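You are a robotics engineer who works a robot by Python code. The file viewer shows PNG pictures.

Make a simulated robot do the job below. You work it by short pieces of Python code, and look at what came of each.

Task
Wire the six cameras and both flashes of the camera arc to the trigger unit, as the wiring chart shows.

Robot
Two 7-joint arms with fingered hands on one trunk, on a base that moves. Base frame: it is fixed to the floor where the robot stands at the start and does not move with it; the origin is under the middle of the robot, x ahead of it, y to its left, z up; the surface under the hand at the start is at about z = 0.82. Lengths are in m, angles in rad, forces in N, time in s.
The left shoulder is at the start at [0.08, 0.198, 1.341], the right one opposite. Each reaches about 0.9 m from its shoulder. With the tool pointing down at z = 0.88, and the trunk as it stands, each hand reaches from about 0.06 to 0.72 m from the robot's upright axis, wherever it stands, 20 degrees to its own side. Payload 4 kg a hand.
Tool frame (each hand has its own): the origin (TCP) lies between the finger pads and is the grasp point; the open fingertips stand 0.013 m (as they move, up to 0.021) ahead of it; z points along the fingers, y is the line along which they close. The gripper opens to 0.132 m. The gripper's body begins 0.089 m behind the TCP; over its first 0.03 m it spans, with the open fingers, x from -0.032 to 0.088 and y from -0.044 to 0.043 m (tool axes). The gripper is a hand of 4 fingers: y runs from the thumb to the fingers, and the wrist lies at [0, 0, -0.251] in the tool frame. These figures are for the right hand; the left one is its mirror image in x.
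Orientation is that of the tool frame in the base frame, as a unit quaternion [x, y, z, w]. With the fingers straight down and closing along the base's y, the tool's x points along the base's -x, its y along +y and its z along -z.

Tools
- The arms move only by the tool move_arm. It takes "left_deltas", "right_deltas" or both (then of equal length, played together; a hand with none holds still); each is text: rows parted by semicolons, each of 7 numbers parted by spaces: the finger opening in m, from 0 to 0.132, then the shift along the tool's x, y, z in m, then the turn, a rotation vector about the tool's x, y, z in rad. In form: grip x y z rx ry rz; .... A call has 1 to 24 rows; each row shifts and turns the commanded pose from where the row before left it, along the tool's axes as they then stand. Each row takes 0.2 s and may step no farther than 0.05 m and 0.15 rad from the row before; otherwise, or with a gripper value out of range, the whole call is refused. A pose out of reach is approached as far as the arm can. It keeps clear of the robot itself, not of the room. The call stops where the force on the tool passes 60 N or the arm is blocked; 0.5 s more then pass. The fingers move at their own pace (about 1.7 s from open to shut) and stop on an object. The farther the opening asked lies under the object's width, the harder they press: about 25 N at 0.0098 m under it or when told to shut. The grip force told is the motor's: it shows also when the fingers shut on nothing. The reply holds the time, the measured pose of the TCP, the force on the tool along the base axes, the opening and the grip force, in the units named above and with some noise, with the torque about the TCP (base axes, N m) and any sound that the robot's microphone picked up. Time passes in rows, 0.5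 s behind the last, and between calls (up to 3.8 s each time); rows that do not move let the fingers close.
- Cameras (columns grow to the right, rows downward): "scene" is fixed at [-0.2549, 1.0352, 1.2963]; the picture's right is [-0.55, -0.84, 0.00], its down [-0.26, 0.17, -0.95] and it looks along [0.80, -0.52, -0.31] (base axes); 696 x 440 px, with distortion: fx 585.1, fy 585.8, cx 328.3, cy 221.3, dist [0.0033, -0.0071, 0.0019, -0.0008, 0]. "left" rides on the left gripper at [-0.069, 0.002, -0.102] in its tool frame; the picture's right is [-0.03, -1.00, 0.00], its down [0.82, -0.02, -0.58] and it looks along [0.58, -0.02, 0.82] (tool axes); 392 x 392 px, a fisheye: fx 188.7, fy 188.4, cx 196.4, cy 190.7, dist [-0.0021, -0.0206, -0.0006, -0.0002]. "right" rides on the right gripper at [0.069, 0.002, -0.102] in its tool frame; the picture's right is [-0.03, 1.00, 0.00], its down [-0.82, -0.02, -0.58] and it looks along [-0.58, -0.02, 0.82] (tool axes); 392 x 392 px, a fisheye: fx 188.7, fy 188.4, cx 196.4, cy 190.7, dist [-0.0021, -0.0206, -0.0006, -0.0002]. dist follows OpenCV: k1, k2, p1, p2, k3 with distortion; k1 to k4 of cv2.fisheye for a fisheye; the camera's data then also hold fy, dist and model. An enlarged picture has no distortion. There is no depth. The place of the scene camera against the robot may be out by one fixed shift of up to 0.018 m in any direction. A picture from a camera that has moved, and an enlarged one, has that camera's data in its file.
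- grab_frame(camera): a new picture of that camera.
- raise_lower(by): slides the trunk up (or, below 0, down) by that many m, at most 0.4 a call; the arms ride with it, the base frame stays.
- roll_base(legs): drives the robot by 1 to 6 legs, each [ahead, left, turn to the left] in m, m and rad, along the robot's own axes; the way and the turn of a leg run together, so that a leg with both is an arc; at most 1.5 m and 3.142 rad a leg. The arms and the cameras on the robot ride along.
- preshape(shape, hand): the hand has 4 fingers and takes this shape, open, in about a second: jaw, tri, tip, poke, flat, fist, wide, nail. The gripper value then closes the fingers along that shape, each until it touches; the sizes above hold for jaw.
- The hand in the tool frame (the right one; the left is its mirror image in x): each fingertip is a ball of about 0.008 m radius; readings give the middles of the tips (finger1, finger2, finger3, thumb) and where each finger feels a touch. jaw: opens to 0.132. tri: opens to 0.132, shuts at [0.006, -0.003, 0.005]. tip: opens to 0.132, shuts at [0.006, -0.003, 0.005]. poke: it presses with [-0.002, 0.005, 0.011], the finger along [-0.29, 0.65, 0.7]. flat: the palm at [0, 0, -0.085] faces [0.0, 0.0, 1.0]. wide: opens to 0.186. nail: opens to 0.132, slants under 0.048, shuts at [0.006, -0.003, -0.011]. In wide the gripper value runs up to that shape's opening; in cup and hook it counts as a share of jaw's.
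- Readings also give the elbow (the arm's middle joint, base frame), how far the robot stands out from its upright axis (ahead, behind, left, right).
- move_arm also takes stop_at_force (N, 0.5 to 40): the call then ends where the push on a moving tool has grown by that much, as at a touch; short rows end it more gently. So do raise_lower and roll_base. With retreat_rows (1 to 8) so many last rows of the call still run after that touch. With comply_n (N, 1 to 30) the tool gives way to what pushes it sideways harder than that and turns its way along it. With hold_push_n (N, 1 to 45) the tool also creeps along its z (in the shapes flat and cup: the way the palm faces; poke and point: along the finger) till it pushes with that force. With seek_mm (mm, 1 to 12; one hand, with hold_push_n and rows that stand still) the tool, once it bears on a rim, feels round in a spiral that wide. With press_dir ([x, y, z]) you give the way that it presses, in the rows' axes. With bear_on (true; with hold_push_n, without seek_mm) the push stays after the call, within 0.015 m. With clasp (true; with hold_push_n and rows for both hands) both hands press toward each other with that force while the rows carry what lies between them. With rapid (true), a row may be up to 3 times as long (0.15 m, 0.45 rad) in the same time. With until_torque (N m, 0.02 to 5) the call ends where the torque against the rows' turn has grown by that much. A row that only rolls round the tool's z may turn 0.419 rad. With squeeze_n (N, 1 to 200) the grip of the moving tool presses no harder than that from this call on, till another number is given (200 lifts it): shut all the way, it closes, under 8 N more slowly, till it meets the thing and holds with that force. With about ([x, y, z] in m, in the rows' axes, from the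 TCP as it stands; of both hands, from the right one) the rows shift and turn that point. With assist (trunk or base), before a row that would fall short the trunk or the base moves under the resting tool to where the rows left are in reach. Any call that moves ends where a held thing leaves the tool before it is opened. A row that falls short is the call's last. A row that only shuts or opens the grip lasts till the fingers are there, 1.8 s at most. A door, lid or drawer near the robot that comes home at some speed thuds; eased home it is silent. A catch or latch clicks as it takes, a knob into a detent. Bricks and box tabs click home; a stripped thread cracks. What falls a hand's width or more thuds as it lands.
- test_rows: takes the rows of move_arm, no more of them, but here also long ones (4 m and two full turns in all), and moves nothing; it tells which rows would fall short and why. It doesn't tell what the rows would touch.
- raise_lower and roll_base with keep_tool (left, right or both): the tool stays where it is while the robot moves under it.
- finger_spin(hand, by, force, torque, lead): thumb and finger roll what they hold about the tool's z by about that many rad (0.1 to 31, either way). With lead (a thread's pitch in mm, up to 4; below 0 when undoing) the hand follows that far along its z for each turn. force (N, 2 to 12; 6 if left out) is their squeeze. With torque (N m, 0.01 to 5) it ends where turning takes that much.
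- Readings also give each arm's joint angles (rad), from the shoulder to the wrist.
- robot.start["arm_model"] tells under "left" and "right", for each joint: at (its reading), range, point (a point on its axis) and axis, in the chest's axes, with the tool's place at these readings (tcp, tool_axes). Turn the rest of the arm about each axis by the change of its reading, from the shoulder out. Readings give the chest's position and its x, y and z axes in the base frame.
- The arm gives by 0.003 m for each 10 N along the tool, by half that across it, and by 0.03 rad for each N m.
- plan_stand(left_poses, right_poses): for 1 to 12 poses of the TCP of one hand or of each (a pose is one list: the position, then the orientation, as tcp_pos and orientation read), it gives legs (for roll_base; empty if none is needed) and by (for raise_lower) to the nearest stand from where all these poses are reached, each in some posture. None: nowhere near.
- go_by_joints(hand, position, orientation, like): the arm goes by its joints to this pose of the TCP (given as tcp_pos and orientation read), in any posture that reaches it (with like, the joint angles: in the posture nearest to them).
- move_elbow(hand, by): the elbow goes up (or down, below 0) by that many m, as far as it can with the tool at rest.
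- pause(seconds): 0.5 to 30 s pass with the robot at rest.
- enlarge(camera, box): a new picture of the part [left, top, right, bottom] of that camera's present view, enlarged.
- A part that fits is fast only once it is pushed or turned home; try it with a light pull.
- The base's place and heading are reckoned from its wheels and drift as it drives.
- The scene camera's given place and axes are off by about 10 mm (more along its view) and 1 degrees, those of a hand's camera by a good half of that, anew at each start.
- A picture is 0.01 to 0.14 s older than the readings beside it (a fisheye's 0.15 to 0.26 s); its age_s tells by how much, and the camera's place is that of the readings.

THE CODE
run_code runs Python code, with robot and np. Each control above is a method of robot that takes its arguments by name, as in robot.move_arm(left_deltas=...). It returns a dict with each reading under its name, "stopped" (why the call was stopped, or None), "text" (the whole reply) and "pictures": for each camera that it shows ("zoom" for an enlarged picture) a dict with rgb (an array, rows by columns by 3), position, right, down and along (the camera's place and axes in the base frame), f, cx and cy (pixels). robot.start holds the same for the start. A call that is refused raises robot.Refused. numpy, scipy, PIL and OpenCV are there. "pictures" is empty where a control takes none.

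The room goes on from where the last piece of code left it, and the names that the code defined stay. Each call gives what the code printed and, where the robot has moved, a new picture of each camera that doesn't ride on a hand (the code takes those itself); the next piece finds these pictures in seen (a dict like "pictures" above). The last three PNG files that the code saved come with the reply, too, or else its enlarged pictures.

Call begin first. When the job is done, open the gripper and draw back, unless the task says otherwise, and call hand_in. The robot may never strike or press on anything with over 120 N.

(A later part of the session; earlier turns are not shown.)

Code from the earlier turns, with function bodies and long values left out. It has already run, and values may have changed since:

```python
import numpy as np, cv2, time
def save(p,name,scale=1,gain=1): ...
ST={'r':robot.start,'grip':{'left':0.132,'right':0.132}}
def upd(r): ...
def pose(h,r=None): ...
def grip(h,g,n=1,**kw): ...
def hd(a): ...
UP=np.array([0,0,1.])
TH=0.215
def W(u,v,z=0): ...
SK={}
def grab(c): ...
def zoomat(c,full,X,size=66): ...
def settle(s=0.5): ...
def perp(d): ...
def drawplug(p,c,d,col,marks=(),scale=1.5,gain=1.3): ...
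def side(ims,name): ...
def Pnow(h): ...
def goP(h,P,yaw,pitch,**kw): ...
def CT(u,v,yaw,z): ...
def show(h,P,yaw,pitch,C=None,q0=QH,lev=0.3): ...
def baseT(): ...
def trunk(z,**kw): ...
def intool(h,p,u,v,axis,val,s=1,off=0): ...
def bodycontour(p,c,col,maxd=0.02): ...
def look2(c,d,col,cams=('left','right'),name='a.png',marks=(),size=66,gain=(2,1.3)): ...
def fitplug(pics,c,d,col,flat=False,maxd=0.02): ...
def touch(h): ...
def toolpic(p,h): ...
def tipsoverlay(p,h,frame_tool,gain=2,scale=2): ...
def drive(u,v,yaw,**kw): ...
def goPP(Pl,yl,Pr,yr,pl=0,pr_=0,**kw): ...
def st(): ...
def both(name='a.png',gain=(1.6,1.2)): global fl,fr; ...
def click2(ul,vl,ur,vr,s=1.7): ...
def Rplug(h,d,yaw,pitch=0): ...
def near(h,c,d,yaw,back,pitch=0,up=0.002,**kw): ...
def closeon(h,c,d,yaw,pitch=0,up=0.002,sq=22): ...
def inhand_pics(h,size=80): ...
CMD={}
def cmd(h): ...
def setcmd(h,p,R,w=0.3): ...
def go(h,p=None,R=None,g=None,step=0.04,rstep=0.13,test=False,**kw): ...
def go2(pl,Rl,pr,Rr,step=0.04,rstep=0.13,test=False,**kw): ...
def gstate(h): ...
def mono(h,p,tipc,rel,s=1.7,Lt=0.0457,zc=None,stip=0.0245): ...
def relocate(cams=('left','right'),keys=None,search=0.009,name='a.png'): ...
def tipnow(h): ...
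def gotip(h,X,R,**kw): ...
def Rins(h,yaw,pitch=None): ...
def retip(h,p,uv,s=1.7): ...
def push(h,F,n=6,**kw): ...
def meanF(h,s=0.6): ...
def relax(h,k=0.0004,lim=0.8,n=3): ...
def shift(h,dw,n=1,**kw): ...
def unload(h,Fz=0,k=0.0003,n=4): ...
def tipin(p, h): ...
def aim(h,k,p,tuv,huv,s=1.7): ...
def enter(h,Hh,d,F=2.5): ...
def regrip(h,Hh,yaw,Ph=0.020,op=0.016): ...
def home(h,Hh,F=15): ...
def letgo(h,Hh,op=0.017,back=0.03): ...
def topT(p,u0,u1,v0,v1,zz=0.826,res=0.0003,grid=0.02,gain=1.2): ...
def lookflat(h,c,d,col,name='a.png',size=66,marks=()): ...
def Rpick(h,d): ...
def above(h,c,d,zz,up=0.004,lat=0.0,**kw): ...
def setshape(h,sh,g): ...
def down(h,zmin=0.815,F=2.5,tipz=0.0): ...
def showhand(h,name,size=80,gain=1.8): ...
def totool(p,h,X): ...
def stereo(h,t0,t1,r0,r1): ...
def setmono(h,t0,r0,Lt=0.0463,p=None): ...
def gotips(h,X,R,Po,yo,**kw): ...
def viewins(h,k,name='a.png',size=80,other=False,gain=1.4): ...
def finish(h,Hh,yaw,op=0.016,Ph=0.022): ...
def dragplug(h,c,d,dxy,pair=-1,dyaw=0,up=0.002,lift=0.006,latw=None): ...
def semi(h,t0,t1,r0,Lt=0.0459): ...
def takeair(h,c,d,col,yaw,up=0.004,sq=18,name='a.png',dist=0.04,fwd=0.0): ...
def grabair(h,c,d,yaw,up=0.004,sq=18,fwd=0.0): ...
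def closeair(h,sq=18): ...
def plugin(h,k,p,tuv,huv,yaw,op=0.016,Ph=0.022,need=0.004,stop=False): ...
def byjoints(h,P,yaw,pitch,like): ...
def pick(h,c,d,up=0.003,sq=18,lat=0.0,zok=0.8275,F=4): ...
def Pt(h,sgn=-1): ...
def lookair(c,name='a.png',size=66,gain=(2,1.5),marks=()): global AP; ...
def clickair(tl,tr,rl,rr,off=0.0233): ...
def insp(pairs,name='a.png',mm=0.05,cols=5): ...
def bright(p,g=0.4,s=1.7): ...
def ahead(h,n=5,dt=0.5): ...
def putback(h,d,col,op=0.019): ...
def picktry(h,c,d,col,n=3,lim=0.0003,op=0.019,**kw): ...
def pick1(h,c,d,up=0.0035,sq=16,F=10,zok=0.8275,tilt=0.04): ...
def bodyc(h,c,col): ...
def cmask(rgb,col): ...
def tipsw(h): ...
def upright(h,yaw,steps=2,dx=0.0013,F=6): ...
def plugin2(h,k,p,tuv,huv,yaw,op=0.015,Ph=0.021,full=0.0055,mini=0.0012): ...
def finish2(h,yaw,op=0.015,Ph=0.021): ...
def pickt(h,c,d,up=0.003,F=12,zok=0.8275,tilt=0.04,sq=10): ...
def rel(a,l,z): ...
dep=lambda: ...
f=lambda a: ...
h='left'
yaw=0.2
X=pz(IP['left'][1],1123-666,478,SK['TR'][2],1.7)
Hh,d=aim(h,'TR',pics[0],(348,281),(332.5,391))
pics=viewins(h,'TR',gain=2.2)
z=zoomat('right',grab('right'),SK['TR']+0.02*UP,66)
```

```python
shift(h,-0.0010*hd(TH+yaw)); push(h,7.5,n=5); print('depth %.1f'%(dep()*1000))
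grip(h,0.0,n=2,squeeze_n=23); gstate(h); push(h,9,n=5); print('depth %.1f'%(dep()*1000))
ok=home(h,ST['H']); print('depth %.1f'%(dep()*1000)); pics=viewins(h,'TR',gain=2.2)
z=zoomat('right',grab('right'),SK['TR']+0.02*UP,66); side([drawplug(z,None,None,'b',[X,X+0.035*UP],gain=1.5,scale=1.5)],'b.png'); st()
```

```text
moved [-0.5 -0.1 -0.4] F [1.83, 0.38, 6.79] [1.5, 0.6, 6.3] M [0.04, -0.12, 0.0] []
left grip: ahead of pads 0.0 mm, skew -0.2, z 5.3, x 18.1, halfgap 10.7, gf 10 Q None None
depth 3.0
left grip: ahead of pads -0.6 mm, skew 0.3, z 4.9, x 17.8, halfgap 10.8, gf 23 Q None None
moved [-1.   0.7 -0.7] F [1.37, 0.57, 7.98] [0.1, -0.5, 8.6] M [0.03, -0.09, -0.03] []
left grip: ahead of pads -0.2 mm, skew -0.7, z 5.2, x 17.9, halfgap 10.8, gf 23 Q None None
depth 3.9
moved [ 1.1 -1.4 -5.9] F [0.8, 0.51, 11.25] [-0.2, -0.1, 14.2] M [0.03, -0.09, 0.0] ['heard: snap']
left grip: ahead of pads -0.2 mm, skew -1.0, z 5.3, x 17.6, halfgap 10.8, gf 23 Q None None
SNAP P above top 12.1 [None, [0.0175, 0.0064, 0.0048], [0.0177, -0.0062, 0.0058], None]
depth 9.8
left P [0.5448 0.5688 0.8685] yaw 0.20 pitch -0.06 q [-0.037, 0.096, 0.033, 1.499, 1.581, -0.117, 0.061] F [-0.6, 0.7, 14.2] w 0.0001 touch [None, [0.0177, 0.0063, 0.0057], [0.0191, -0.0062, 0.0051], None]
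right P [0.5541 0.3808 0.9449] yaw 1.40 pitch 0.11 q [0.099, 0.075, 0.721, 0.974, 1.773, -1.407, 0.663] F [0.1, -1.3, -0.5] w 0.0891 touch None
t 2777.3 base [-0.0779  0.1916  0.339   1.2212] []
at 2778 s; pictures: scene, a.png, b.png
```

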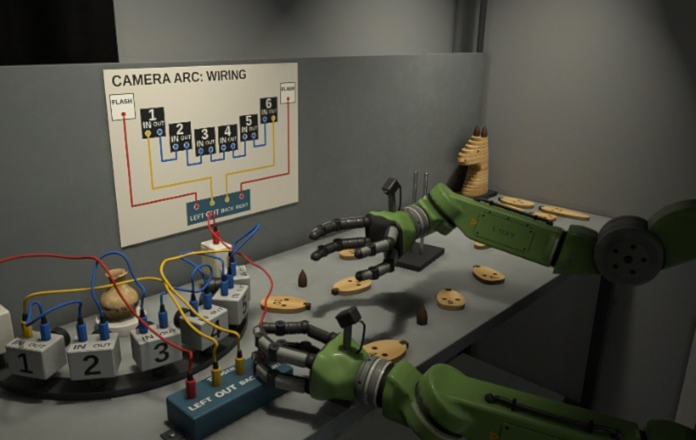

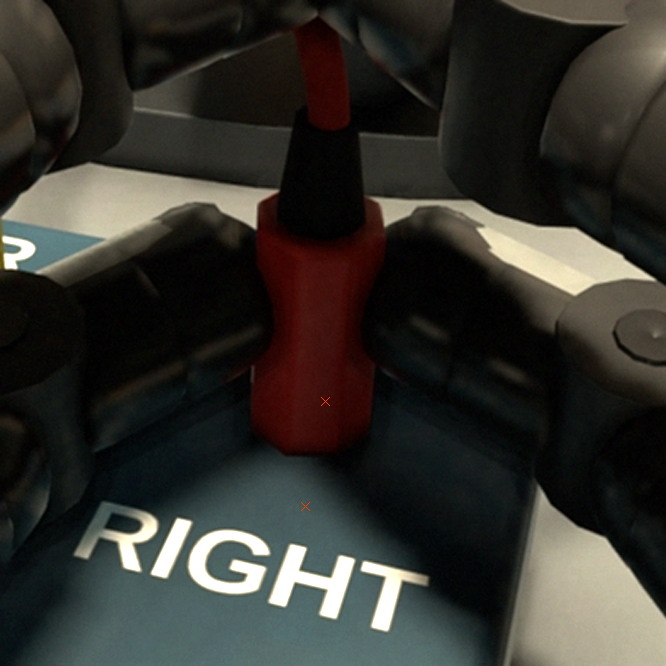

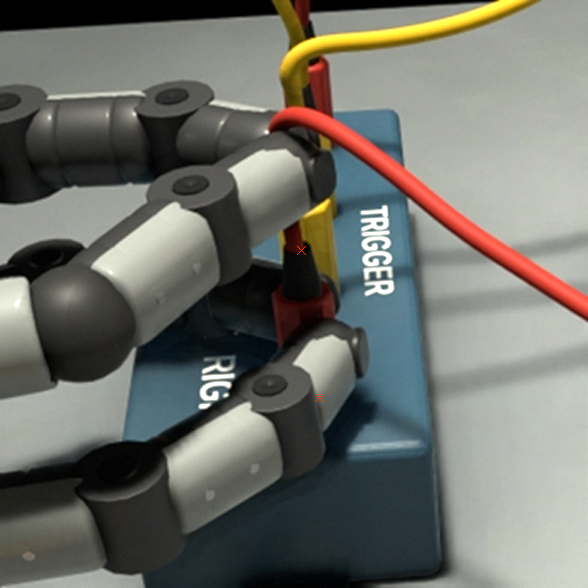

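```python
unload(h,Fz=3,n=3,k=0.00033); grip(h,0.015,n=2); settle(); CMD.pop(h,None)
p,R=pose(h); go(h,p-0.03*hd(TH+yaw)+0.005*UP,R,step=0.005); settle()
z=zoomat(h,grab(h),ST['H']+0.012*UP,66); z2=zoomat('right',grab('right'),SK['TR']+0.02*UP,60); side([drawplug(q,None,None,'b',gain=1.6,scale=1.5) for q in (z,z2)],'b.png'); both('a.png'); st()
```

```text
unloaded F [ 0.14 -0.7   7.63] P z 0.8689
left P [0.514  0.565  0.8708] yaw 0.21 pitch -0.04 q [-0.028, -0.145, 0.326, 1.457, 1.354, -0.133, 0.298] F [-0.3, 0.2, 0.3] w 0.0162 touch None
right P [0.5534 0.3799 0.9452] yaw 1.40 pitch 0.11 q [0.099, 0.072, 0.723, 0.977, 1.773, -1.408, 0.665] F [0.0, 0.1, -0.5] w 0.0891 touch None
t 2786.0 base [-0.0779  0.1916  0.339   1.2237] []
at 2786 s; pictures: scene, b.png, a.png
```

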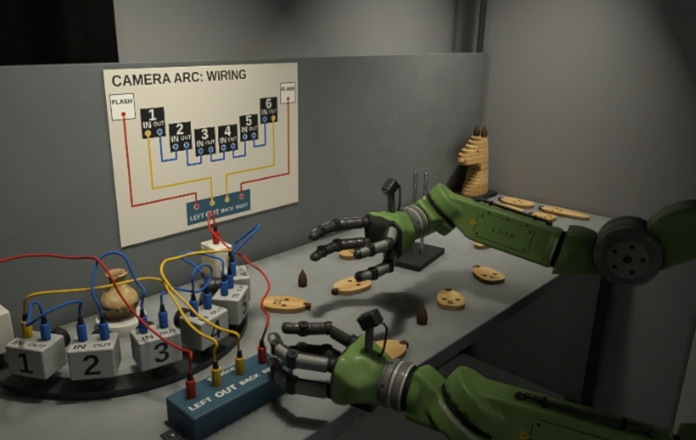

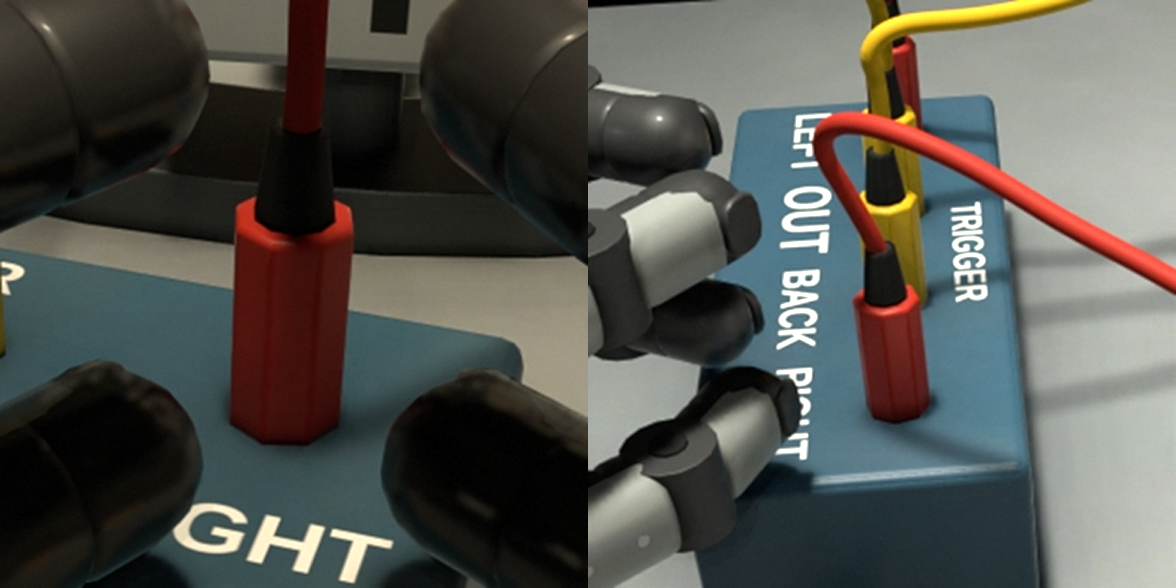

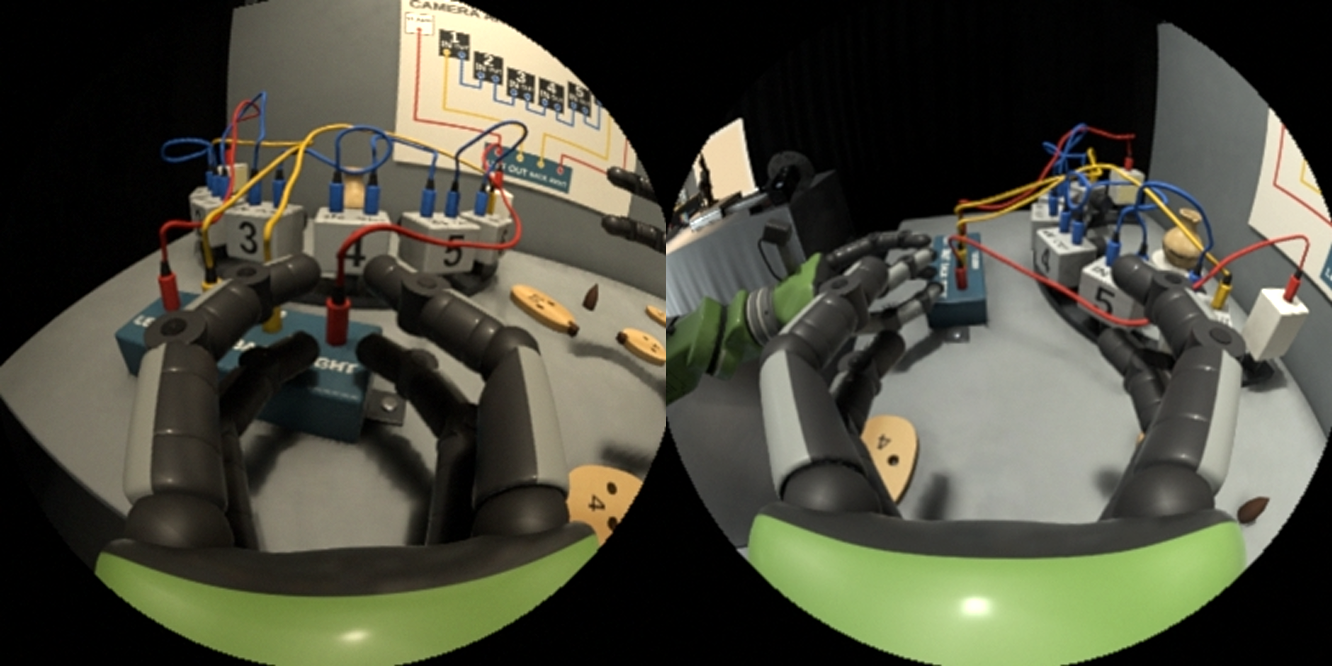

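```python
goP('left',(0.475,0.555,0.90),0.1,0.0,step=0.008,rstep=0.04); grip('left',0.10,n=1); settle(1)
insp([('left',k) for k in ['3I','3O','4I','4O','5I','5O','6I','6O','TL','TO','TB','TR']]+[('right',k) for k in ['6I','6O','FR']],mm=0.045)
```

```text
at 2790 s; pictures: scene, a.png
```

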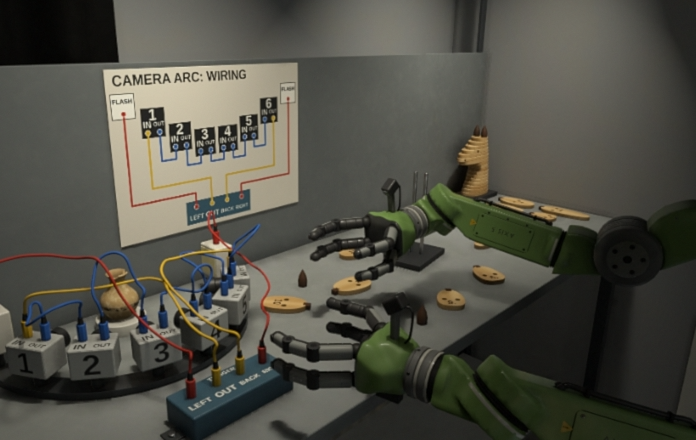

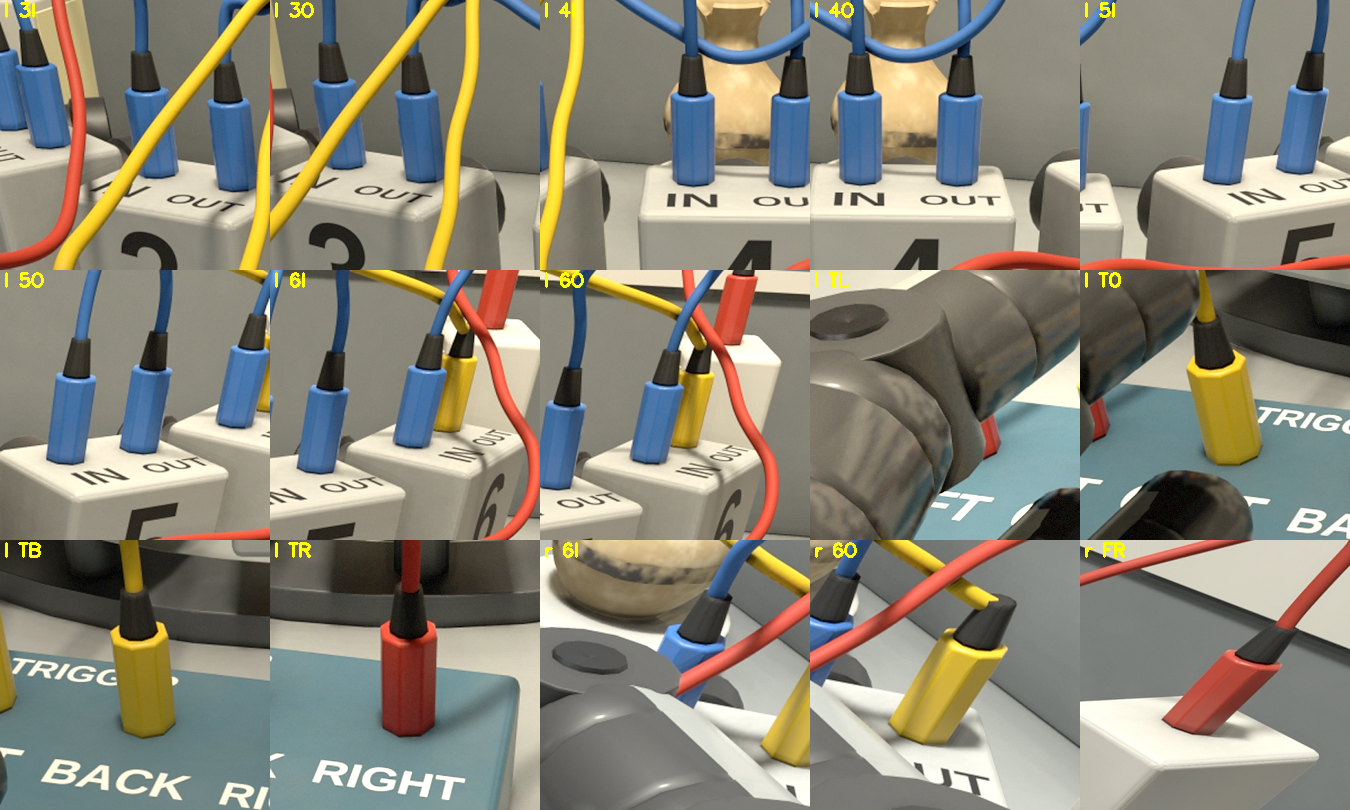

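```python
goP('right',(0.53,0.30,1.12),1.0,0.2,step=0.02,rstep=0.06)
goP('left',(0.46,0.54,1.08),-0.1,0.2,step=0.015,rstep=0.06)
trunk(1.36); CMD.clear()
drive(-0.08,0.50,0.1); CMD.clear()
goP('right',(0.48,0.36,1.25),0.5,0.2,step=0.02,rstep=0.06)
grip('left',0.13,n=1); goP('left',(0.62,0.63,1.14),-0.05,0.55,step=0.02,rstep=0.06); settle(1); st()
fl=grab('left'); z=zoomat('left',fl,W(0.68,0.62,0.92),230); save(z['rgb'],'a.png',scale=3,gain=1.3)
```

```text
base [-0.0843  0.4955  0.109   1.3591]
left P [0.6199 0.6275 1.1412] yaw -0.05 pitch 0.55 q [-0.251, -0.059, 1.241, 0.949, 0.274, -1.309, 2.025] F [-0.1, 0.2, -0.8] w 0.1301 touch None
right P [0.4792 0.3592 1.2505] yaw 0.50 pitch 0.20 q [0.342, -0.653, 1.297, 1.761, 1.189, -1.445, 1.485] F [0.0, -0.6, 0.6] w 0.0891 touch None
t 2806.6 base [-0.0843  0.4954  0.109   1.3591] []
at 2807 s; pictures: scene, a.png
```

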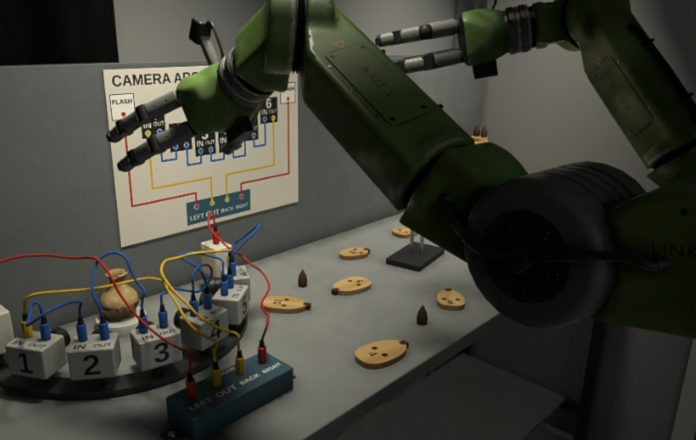

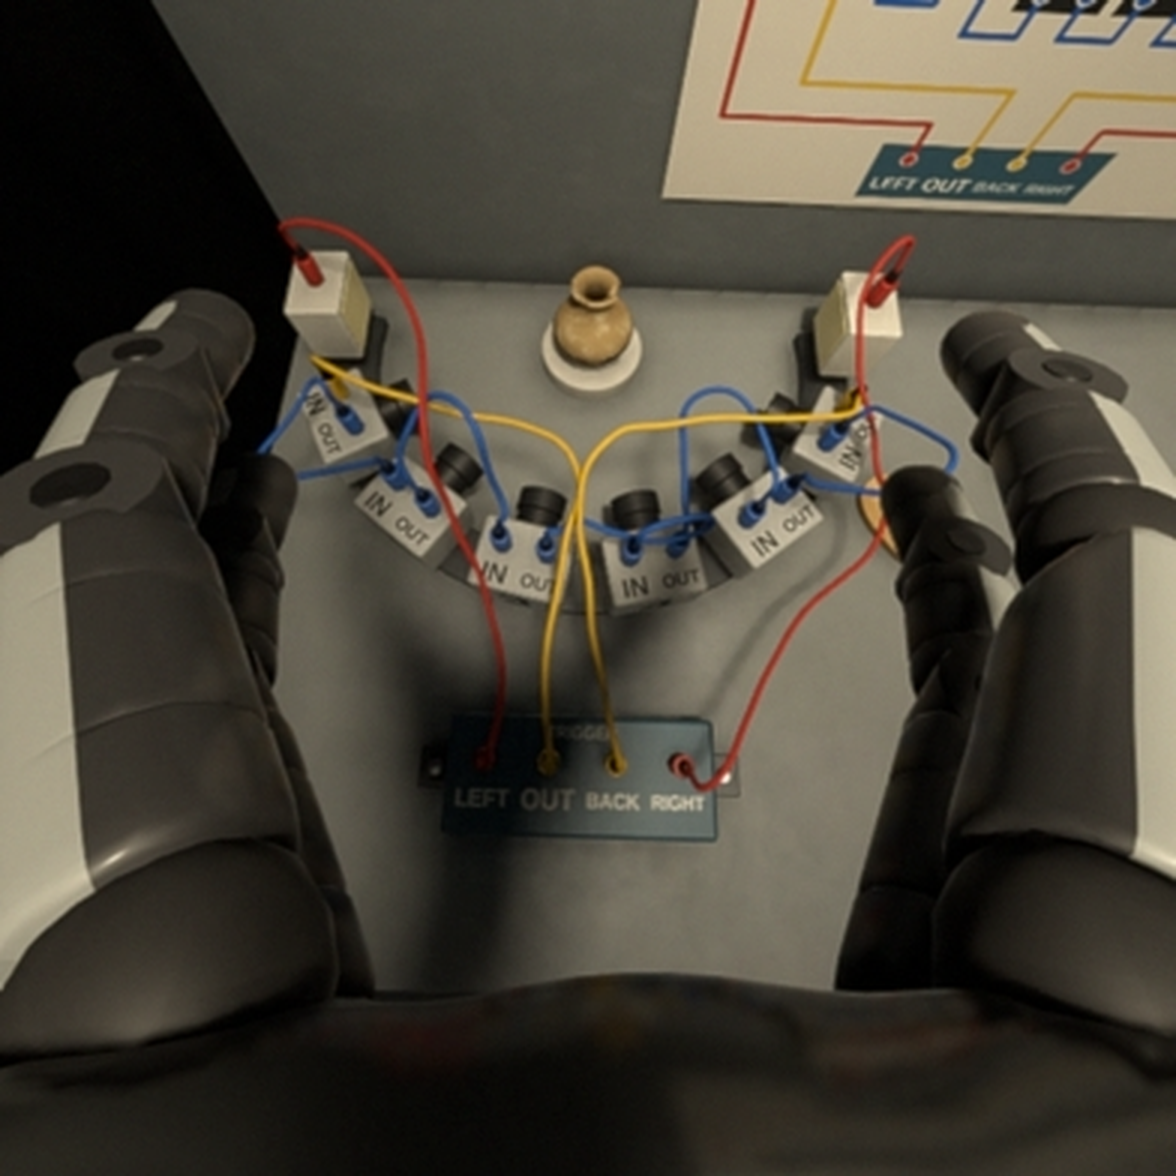

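```python
z=zoomat('right',grab('right'),W(0.9,0.52,1.14),110); save(z['rgb'],'c.png',scale=2,gain=1.2)
goP('left',(0.52,0.78,1.10),-0.1,0.2,step=0.02,rstep=0.06)
goP('left',(0.56,0.85,0.97),-0.35,0.0,step=0.015,rstep=0.06); settle(1); st()
insp([('left',k) for k in ['FL','1I','1O','2I','2O','3I','3O','TL']],mm=0.05,cols=4); save(grab('left')['rgb'],'b.png',scale=2,gain=1.5)
```

```text
left P [0.5602 0.8503 0.9714] yaw -0.35 pitch 0.00 q [0.503, 0.049, 0.422, 1.0, 1.948, -1.129, 0.178] F [-0.2, 0.4, -0.1] w 0.1301 touch None
right P [0.4791 0.3602 1.2498] yaw 0.50 pitch 0.20 q [0.34, -0.653, 1.297, 1.759, 1.189, -1.445, 1.485] F [0.0, -0.2, 0.5] w 0.0891 touch None
t 2813.3 base [-0.0843  0.4954  0.109   1.3591] []
at 2813 s; pictures: scene, c.png, a.png, b.png
```

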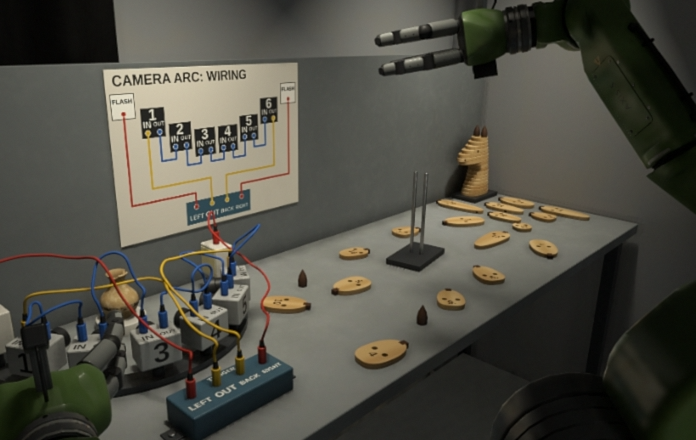

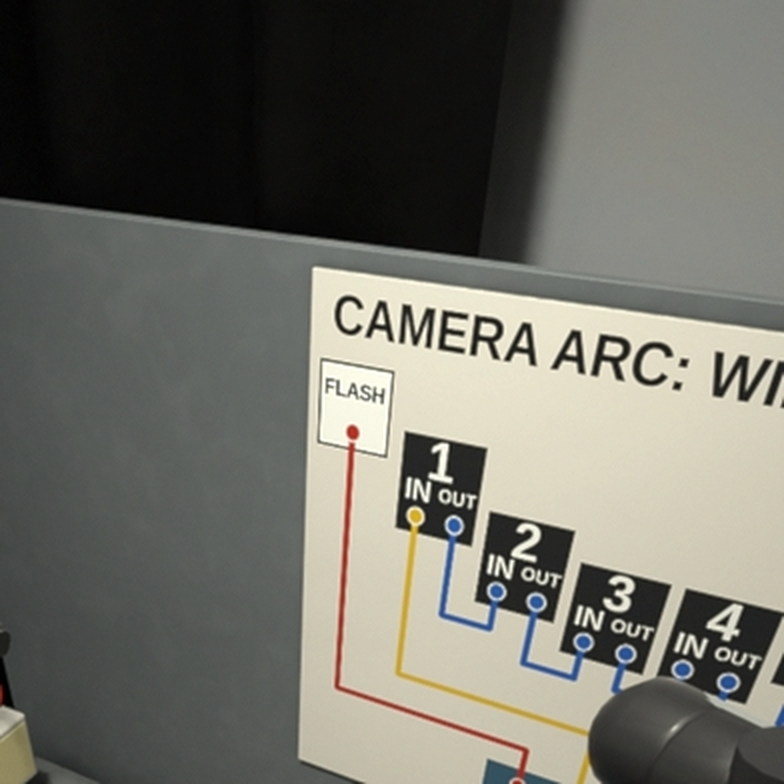

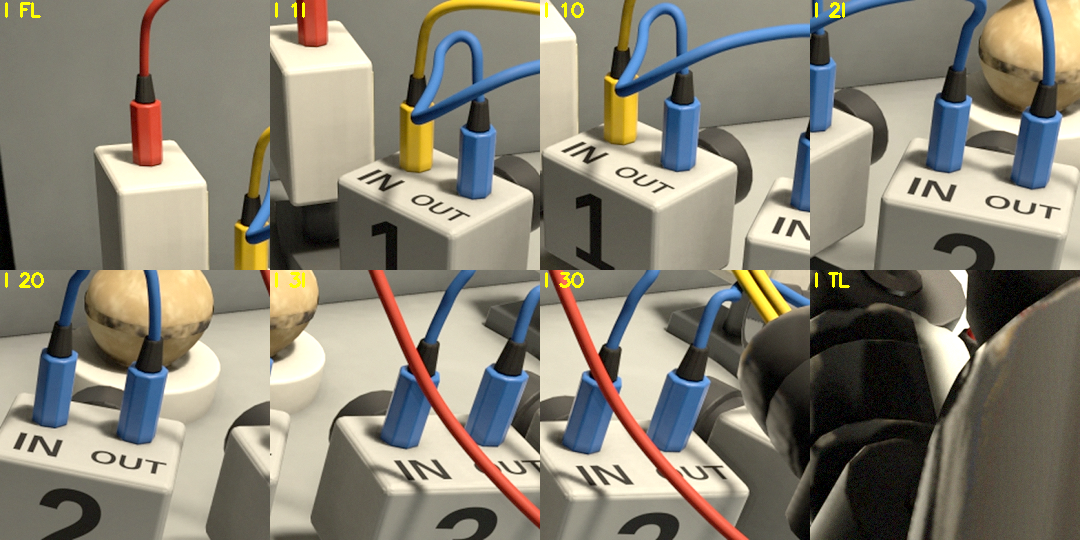

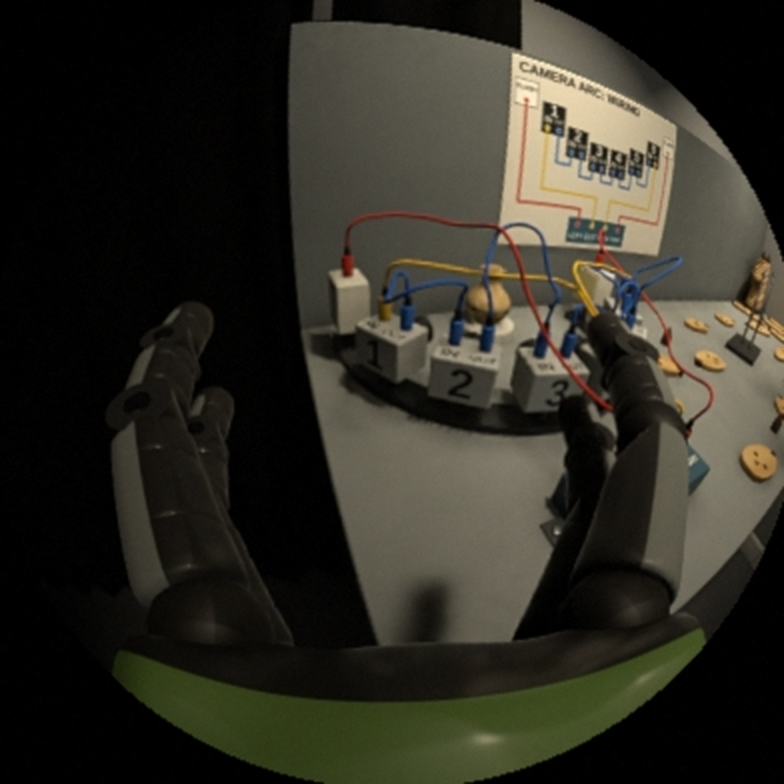

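```python
goP('left',(0.50,0.84,1.06),-0.3,0.1,step=0.02,rstep=0.06)
goP('left',(0.47,0.74,1.24),-0.3,0.1,step=0.03,rstep=0.08)
drive(-0.08,0.08,0.0); CMD.clear(); grip('right',0.13,n=1)
goP('right',(0.68,-0.15,1.14),0.25,0.65,step=0.025,rstep=0.08); settle(1); fr=grab('right')
save(topT(fr,0.55,0.90,-0.36,0.10,res=0.0005,grid=0.05),'a.png')
z=robot.enlarge(camera='scene',box=[150,320,310,440])['pictures']['zoom']['rgb']; save(z,'b.png',gain=1.5)
```

```text
base [-0.0849  0.0813 -0.007   1.3591]
at 2826 s; pictures: scene, a.png, b.png
```

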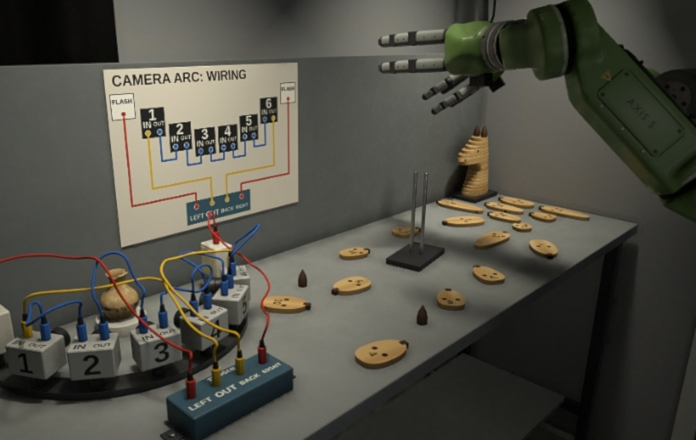

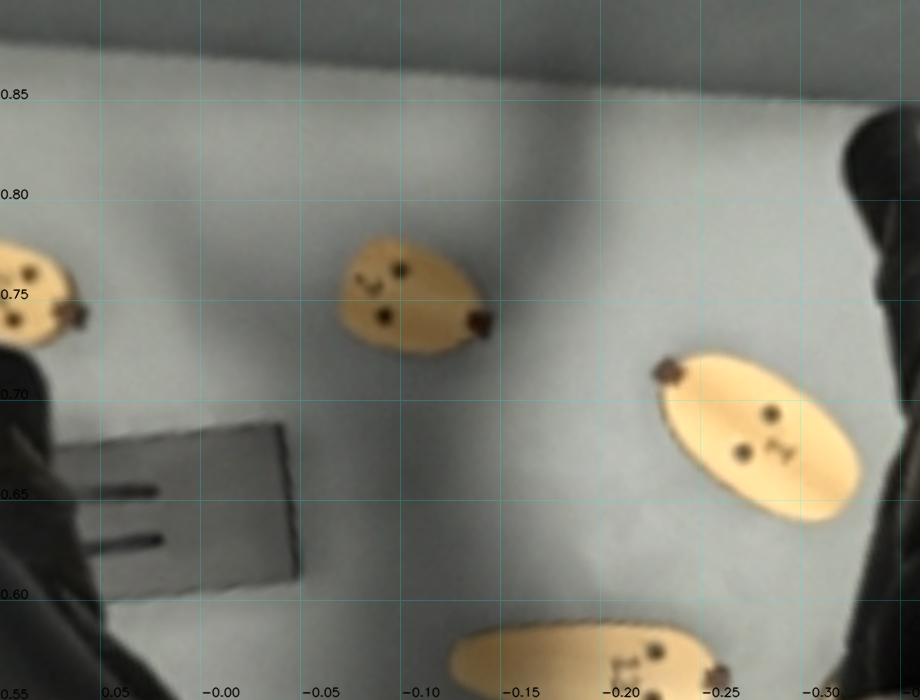

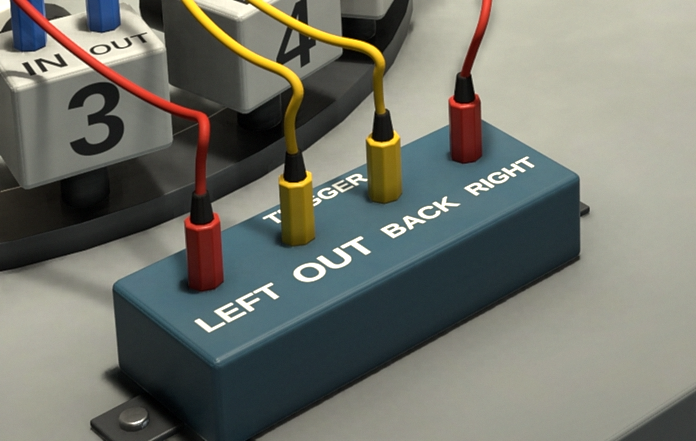

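```python
goP('right',(0.50,-0.10,1.24),0.3,0.1,step=0.03,rstep=0.08)
grip('left',0.13,n=1); grip('right',0.13,n=1)
drive(-0.22,0.05,0.0); CMD.clear(); r=upd(robot.pause(seconds=8)); print(r['text'][-400:]); st()
s0=robot.start['pictures']['scene']['rgb']; s1=grab('scene')['rgb']
f=lambda a: cv2.resize(a[110:440,0:660],None,fx=1.9,fy=1.9,interpolation=cv2.INTER_CUBIC)
save(np.vstack([f(s0),f(s1)]),'a.png',gain=1.3)
z=robot.enlarge(camera='scene',box=[0,205,330,425])['pictures']['zoom']['rgb']; save(z,'b.png',scale=1.7,gain=1.4)
```

```text
base [-0.2164  0.0514 -0.002   1.3573]
, 0.0063]]
right_joint angles: [0.199, -0.632, 1.239, 1.695, 0.941, -1.117, 1.414]
right_elbow: [-0.077, -0.1713, 1.1039]
trunk travel left (down, up): [-0.767, 0.073]
robot x, y, heading: [-0.2225, 0.004, 0.213]
stands out: [0.63, 0.275, 0.342, 0.307]
chest position: [-0.2216, 0.004, 1.3571]
chest axes: [[0.9775, 0.2112, -0.0012], [-0.2112, 0.9775, -0.0001], [0.0012, 0.0003, 1.0]]
stops so far: 2
left P [0.3589 0.2358 1.2403] yaw -0.41 pitch 0.10 q [0.326, -0.604, 1.208, 1.731, 1.21, -1.278, 1.347] F [-0.2, -0.2, -0.4] w 0.1301 touch None
right P [ 0.3649 -0.1283  1.2401] yaw 0.31 pitch 0.10 q [0.199, -0.632, 1.239, 1.695, 0.941, -1.117, 1.414] F [0.2, 0.3, 0.7] w 0.1306 touch None
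t 2838.9 base [-0.2165  0.0514 -0.002   1.3571] []
at 2839 s; pictures: scene, a.png, b.png
```

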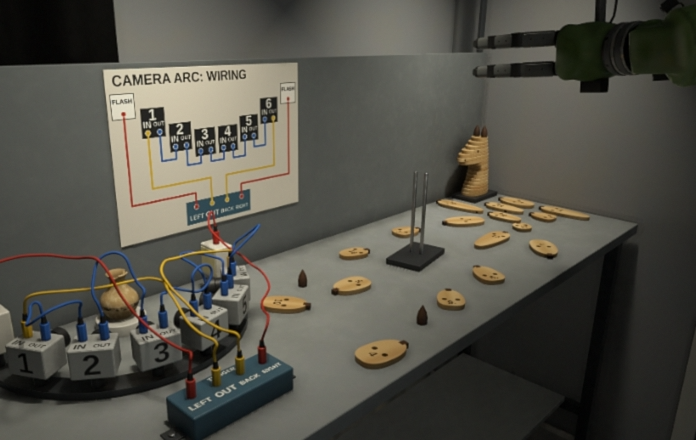

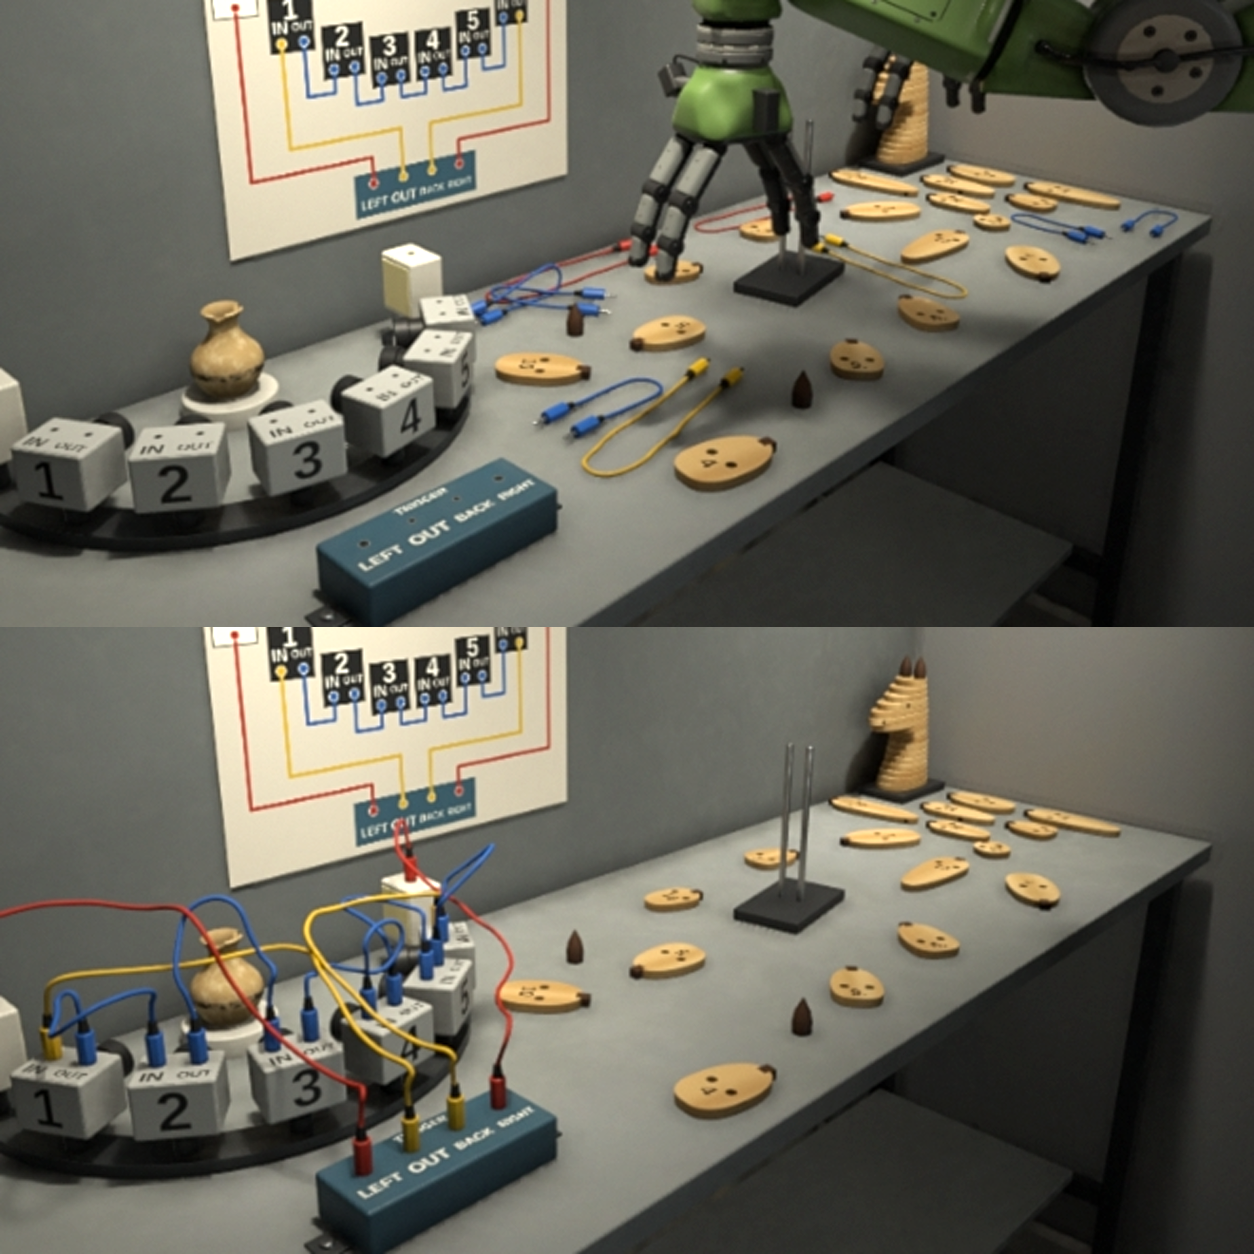

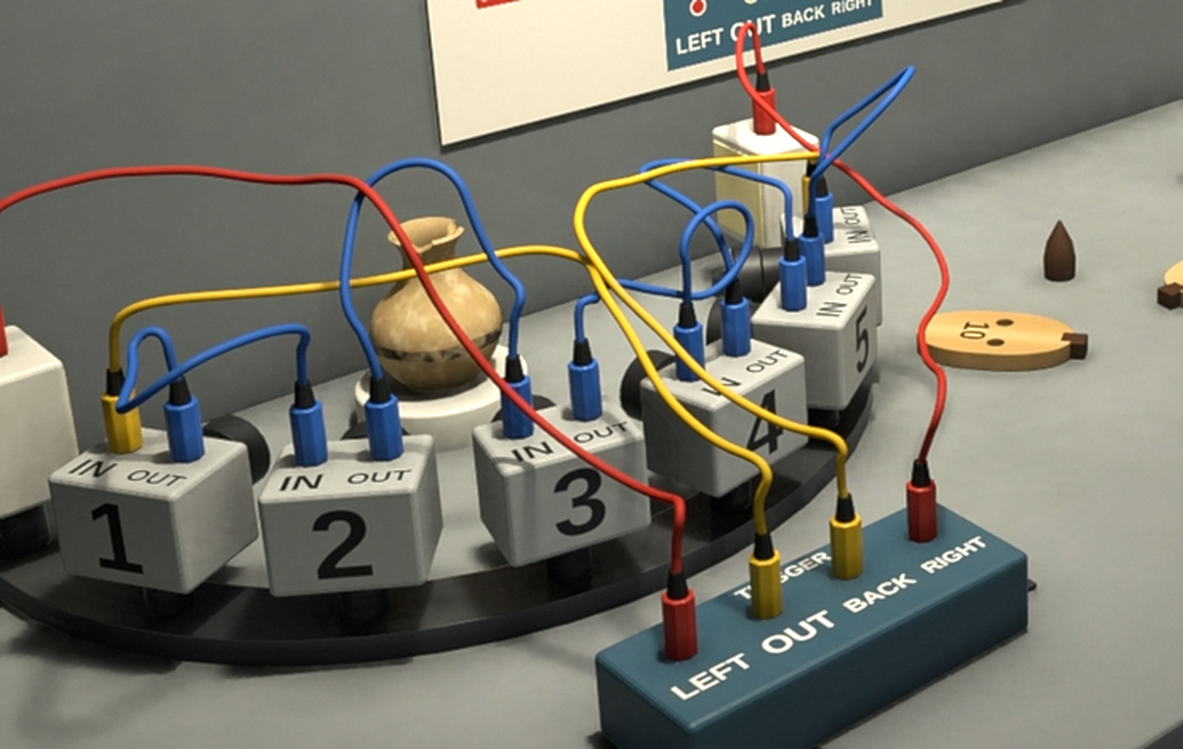

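Request:
hand_in()

```text
Handed in.
```

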